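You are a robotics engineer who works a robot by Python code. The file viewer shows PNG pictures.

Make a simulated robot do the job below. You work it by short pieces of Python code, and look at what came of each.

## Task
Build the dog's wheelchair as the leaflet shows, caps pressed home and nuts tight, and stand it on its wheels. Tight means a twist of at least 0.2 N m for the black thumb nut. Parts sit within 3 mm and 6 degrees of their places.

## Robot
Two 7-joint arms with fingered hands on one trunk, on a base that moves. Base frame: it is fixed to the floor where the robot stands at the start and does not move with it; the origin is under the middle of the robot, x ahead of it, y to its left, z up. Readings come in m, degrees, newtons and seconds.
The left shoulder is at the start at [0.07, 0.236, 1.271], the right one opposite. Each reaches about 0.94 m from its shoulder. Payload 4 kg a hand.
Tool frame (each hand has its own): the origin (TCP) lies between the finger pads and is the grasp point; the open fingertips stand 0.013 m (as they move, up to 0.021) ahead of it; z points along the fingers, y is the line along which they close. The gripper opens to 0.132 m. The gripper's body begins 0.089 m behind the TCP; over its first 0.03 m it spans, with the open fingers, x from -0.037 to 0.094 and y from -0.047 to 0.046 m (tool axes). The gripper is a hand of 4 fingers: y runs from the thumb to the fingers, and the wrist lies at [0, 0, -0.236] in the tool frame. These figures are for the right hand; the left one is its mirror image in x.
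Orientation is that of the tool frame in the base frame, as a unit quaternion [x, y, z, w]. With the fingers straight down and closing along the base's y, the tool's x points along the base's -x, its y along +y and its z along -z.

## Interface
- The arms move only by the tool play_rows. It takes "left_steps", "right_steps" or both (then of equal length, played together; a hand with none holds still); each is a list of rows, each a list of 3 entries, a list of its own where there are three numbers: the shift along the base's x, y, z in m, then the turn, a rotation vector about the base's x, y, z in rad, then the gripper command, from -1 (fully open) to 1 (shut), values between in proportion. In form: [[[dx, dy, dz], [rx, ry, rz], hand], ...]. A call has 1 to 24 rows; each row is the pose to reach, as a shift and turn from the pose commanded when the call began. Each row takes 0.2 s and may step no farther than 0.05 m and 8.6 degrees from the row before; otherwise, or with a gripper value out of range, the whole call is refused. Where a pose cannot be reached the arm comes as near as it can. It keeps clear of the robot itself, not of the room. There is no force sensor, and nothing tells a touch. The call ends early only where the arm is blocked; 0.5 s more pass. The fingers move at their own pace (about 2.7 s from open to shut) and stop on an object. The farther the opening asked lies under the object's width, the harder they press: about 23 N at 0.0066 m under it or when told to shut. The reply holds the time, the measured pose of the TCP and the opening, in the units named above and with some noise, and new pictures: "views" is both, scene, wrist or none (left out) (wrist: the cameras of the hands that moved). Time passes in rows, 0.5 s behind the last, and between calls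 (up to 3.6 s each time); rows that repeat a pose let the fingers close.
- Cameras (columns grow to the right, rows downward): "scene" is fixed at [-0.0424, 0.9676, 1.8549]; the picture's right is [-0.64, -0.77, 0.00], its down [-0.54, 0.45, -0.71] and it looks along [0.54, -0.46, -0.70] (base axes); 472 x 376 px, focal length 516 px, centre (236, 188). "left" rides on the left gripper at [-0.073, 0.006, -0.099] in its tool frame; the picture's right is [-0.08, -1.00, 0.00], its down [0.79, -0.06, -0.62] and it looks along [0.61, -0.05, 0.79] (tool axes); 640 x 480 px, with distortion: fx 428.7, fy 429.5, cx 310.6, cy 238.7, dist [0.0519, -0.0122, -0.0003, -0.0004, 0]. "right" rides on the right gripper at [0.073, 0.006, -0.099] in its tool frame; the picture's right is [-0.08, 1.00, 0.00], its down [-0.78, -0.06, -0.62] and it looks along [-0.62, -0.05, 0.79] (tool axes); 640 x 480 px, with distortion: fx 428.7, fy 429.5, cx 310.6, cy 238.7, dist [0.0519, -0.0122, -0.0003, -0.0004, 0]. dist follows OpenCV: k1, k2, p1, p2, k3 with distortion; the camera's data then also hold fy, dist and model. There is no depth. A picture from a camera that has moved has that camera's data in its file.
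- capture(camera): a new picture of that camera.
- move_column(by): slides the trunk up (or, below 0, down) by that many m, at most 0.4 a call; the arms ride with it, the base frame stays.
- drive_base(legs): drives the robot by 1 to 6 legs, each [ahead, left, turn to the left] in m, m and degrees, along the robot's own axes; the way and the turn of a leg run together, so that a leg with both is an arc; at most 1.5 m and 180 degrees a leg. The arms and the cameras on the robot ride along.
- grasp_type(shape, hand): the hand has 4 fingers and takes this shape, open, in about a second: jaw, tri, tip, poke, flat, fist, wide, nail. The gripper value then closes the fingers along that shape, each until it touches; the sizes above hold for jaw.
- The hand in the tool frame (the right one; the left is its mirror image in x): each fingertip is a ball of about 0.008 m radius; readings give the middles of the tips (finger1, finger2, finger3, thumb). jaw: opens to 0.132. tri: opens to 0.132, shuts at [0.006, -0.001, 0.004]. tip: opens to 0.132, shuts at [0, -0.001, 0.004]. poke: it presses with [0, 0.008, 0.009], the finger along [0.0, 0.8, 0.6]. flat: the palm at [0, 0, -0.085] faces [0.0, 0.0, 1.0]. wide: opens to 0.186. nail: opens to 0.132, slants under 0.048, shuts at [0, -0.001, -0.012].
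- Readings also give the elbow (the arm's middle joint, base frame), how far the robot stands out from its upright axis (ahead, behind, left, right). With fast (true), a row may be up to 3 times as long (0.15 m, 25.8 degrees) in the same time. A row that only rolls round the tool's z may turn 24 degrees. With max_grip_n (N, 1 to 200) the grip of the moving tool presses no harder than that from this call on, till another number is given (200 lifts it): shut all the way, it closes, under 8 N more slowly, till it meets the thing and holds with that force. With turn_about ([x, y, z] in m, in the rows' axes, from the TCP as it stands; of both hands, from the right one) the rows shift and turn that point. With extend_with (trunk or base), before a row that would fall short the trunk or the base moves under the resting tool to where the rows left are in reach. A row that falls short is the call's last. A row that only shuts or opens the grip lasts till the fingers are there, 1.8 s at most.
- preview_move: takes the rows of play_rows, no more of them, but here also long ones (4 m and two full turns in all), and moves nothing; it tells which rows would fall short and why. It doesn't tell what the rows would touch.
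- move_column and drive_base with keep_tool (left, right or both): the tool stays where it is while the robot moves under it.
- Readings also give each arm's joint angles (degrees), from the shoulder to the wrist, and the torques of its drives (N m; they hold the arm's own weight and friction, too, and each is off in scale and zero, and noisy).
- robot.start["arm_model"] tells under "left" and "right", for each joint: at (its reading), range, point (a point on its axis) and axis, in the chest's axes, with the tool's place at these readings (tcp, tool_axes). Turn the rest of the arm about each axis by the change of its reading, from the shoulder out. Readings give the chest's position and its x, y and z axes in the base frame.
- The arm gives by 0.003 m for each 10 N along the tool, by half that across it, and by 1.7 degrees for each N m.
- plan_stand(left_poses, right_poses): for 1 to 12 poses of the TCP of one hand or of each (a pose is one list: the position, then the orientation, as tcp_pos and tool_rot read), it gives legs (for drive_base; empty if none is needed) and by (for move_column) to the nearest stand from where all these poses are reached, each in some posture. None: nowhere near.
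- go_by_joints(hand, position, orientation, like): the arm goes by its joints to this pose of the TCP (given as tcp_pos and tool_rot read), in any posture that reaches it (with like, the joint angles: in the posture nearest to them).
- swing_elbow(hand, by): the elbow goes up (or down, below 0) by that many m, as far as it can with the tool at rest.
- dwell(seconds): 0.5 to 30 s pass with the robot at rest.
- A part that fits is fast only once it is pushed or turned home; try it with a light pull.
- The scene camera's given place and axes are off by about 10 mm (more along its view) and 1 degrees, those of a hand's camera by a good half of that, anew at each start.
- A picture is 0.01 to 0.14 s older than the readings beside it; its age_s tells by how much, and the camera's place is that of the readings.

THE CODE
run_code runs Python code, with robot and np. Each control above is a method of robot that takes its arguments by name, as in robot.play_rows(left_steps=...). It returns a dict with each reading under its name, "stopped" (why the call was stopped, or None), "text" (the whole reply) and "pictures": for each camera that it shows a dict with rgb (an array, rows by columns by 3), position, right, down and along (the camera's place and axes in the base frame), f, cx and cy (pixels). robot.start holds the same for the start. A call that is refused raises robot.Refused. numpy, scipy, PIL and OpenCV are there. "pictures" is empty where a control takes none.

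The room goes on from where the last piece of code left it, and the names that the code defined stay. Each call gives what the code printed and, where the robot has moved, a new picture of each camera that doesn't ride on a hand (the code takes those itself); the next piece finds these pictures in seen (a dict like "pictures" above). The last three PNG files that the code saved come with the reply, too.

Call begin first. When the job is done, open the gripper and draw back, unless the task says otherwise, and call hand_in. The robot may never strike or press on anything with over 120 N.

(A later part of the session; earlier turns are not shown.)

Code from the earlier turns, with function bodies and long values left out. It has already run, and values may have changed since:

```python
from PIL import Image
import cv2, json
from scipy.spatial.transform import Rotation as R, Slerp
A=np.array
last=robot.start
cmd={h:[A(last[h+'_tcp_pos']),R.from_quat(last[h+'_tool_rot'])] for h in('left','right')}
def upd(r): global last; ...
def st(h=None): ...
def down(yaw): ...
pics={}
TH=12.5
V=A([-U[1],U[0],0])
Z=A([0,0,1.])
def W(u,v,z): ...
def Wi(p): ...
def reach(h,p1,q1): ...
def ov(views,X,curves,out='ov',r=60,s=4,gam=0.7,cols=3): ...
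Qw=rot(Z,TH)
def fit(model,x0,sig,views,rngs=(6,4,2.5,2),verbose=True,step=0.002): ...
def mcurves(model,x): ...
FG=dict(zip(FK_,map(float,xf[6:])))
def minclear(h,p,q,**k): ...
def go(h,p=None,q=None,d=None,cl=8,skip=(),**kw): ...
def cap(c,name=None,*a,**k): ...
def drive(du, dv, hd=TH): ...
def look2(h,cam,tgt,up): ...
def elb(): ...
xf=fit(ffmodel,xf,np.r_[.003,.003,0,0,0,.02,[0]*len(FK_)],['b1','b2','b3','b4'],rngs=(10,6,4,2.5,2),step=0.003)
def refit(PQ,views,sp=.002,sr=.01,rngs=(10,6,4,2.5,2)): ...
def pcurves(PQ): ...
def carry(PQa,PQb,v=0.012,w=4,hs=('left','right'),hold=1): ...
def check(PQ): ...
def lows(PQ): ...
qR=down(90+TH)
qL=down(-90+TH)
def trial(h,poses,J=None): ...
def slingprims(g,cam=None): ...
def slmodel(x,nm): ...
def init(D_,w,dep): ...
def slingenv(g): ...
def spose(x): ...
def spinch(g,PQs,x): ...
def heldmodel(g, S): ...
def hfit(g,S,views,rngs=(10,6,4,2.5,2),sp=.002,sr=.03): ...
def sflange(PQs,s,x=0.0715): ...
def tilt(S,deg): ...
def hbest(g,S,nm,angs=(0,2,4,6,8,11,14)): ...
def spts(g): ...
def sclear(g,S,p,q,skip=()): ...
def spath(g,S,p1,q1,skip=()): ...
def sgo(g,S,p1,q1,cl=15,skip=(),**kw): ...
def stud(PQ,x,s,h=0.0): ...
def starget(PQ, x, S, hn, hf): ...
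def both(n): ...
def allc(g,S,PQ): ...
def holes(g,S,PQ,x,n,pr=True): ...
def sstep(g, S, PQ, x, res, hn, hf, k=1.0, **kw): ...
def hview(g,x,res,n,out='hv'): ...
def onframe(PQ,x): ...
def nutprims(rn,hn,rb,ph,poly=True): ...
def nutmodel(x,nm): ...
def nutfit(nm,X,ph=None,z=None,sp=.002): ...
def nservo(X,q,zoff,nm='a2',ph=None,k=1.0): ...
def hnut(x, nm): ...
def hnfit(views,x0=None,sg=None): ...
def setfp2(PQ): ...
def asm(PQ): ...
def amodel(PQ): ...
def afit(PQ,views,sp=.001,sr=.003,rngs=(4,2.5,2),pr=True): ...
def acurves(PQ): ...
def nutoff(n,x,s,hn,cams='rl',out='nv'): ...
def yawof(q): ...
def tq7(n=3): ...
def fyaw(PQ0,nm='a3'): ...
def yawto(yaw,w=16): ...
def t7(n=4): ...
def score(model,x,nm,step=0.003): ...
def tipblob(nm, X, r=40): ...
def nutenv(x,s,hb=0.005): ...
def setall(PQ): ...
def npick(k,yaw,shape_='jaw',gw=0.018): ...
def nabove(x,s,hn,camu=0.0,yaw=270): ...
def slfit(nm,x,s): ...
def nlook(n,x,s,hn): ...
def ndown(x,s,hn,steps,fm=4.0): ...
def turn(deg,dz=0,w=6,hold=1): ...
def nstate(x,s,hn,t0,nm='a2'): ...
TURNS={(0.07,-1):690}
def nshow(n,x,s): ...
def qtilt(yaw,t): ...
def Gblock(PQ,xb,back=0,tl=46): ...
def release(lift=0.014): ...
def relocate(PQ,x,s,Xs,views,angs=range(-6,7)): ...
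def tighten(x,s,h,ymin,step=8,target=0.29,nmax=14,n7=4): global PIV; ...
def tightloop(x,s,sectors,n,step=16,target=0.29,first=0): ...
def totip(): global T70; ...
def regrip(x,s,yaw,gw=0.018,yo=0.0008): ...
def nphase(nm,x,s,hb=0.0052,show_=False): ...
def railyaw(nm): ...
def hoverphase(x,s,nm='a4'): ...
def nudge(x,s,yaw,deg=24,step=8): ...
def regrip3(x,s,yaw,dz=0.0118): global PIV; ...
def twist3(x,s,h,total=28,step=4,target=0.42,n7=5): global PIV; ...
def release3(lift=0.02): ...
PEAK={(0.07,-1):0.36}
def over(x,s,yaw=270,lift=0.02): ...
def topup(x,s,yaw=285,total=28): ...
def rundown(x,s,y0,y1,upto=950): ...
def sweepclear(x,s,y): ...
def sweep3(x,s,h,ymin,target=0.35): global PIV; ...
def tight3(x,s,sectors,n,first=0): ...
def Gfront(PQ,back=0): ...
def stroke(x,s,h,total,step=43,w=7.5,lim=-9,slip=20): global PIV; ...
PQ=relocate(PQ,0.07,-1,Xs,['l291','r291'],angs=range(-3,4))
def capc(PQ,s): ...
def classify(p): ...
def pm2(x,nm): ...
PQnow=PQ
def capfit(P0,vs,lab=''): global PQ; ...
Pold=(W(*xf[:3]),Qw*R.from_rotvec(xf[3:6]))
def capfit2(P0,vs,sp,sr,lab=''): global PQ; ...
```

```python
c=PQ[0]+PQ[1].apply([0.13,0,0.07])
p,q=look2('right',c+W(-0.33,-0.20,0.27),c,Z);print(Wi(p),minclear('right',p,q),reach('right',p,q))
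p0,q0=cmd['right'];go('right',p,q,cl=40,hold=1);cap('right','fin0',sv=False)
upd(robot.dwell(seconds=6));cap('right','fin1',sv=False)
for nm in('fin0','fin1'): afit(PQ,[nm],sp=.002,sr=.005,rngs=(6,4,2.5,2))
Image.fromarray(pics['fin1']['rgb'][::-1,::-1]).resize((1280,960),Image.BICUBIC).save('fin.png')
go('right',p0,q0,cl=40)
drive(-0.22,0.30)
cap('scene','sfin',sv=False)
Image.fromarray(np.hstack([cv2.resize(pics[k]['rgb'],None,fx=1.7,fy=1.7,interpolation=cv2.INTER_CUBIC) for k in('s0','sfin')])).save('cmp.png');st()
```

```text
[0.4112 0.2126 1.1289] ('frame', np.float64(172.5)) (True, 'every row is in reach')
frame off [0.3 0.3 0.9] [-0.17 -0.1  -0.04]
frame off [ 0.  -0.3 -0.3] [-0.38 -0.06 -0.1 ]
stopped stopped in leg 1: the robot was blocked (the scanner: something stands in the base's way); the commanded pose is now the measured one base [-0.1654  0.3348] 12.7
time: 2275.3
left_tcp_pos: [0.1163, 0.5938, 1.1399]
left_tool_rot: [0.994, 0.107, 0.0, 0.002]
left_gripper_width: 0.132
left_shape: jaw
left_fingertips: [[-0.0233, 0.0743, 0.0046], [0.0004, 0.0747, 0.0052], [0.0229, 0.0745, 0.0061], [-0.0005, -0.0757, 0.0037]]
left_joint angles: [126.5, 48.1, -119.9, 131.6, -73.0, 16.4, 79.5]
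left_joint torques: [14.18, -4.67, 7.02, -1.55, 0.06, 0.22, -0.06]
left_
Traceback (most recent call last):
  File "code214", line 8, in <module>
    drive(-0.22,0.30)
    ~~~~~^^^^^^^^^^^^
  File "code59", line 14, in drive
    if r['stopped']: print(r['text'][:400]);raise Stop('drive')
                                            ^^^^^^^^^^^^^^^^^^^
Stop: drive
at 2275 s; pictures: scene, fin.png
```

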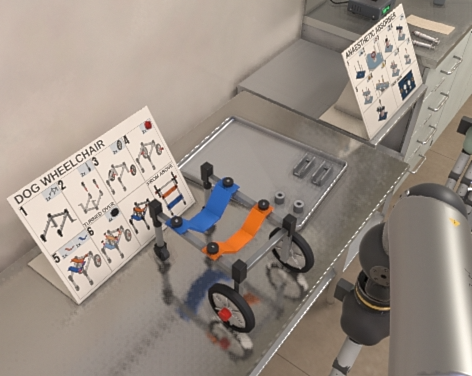

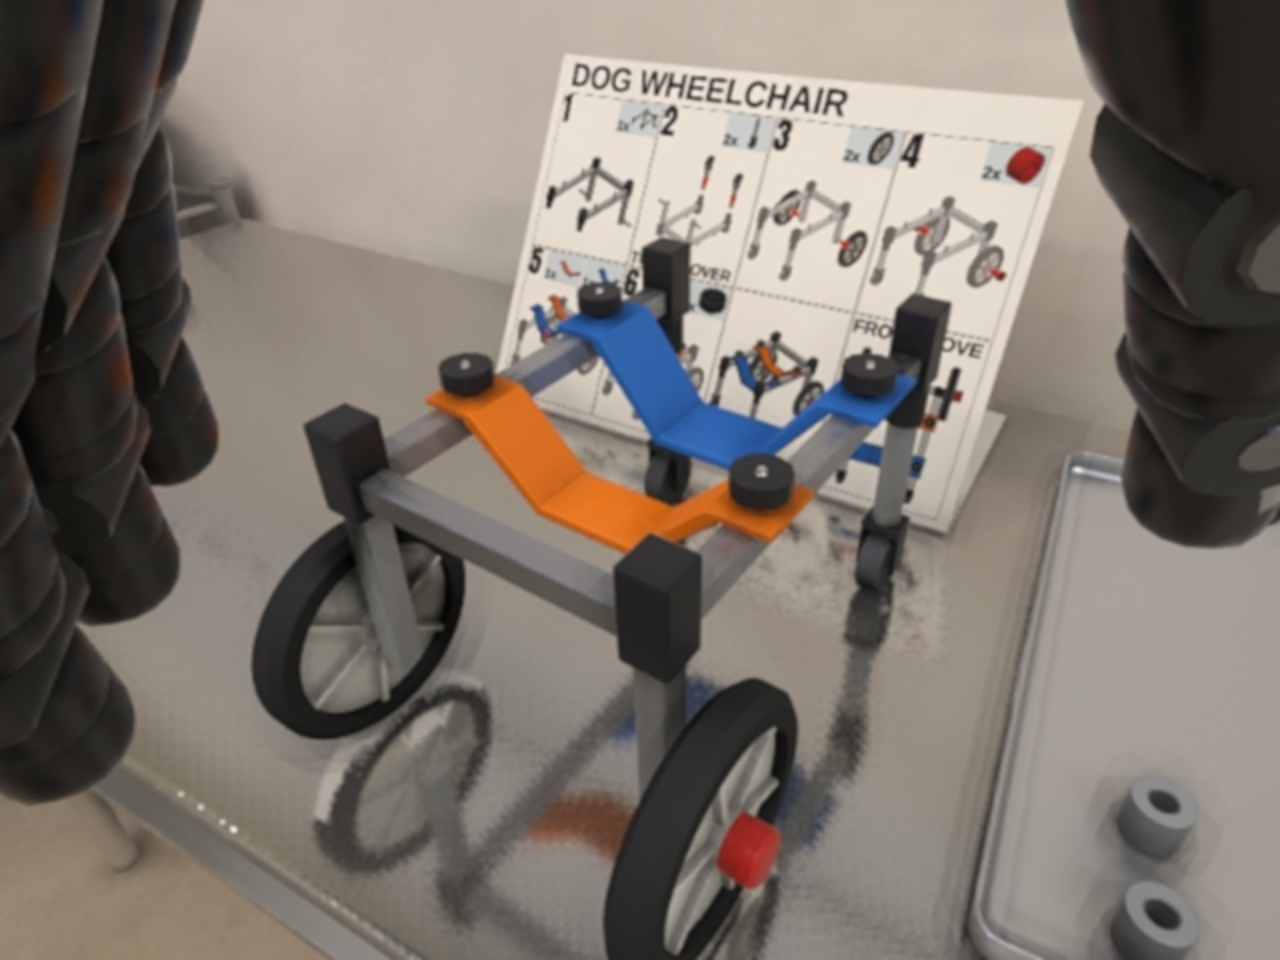

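```python
print(last['text'][:200])
drive(-0.08,0.36)
cap('scene','sfin',sv=False)
Image.fromarray(np.hstack([cv2.resize(pics[k]['rgb'],None,fx=1.7,fy=1.7,interpolation=cv2.INTER_CUBIC) for k in('s0','sfin')])).save('cmp.png');st();print(TURNS,PEAK)
```

```text
time: 2275.3
left_tcp_pos: [0.1163, 0.5938, 1.1399]
left_tool_rot: [0.994, 0.107, 0.0, 0.002]
left_gripper_width: 0.132
left_shape: jaw
left_fingertips: [[-0.0233, 0.0743, 0.0046], [0.0004, 0.0747, 0.
stopped None base [-0.0791  0.3523] 12.4
left t 2277.1 p [0.2004 0.6372 1.1388] dp [0.4992 0.5325 0.5365] dr [ 0.1  -0.03  0.06] w 0.132 J [126.6, 48.2, -119.9, 131.7, -73.0, 16.4, 79.6]
right t 2277.1 p [0.2943 0.1876 1.145 ] dp [ 0.6348 -0.0386  1.0426] dr [ 0.02 -0.06 -0.  ] w 0.1315 J [126.7, 50.3, -119.0, 132.1, -74.9, 17.4, 78.2]
{(0.07, -1): np.float64(1281.0993711198198), (0.18, -1): np.float64(1331.9062337948076), (0.18, 1): np.float64(1327.0), (0.07, 1): np.float64(1408.6699363440657)} {(0.07, -1): np.float64(0.43599999999999994), (0.07, 1): np.float64(0.4346666666666667), (0.18, -1): 0.46, (0.18, 1): 0.49}
at 2277 s; pictures: scene, cmp.png
```

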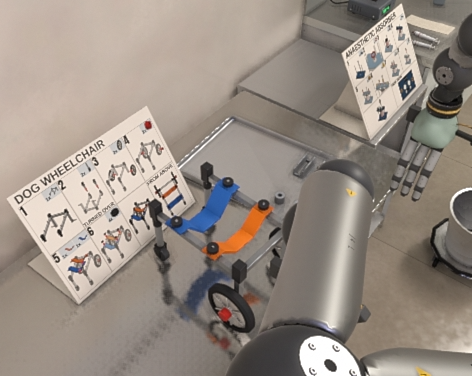

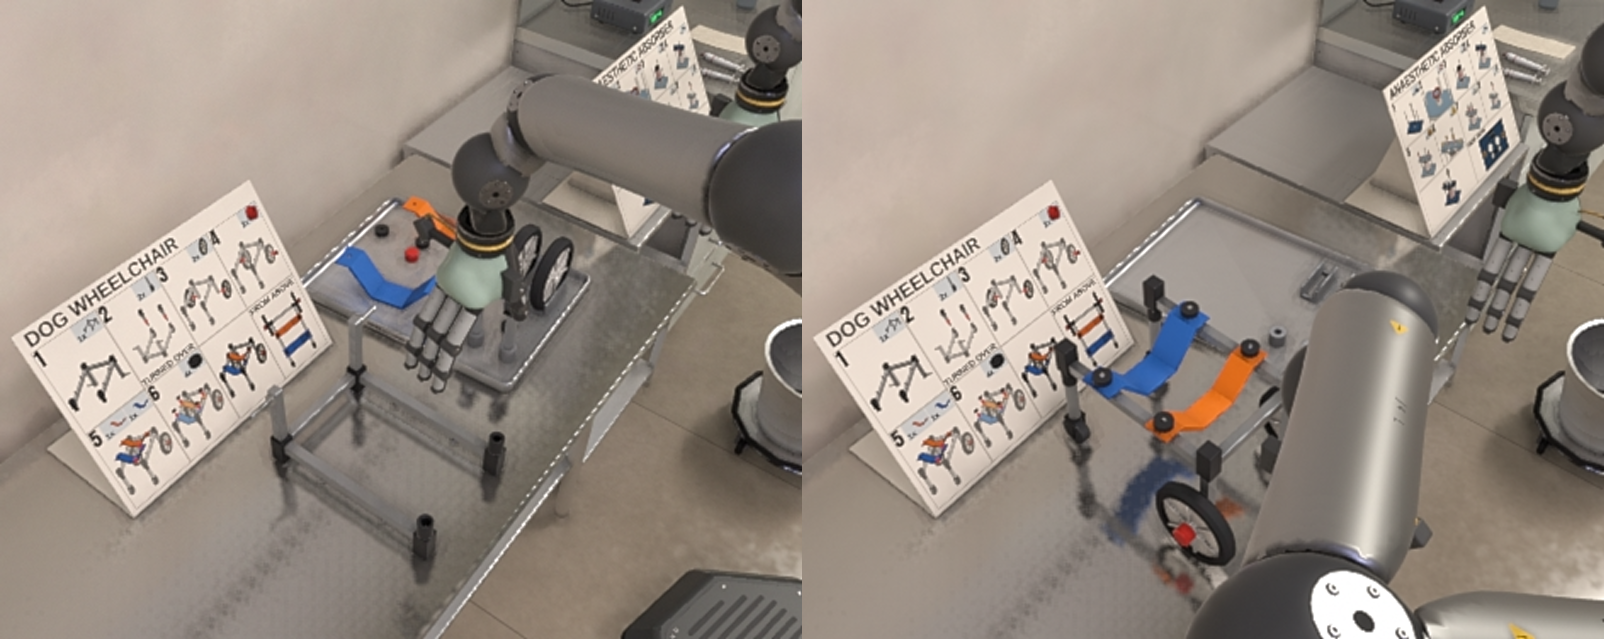

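Request:
hand_in()

```text
Handed in.
```

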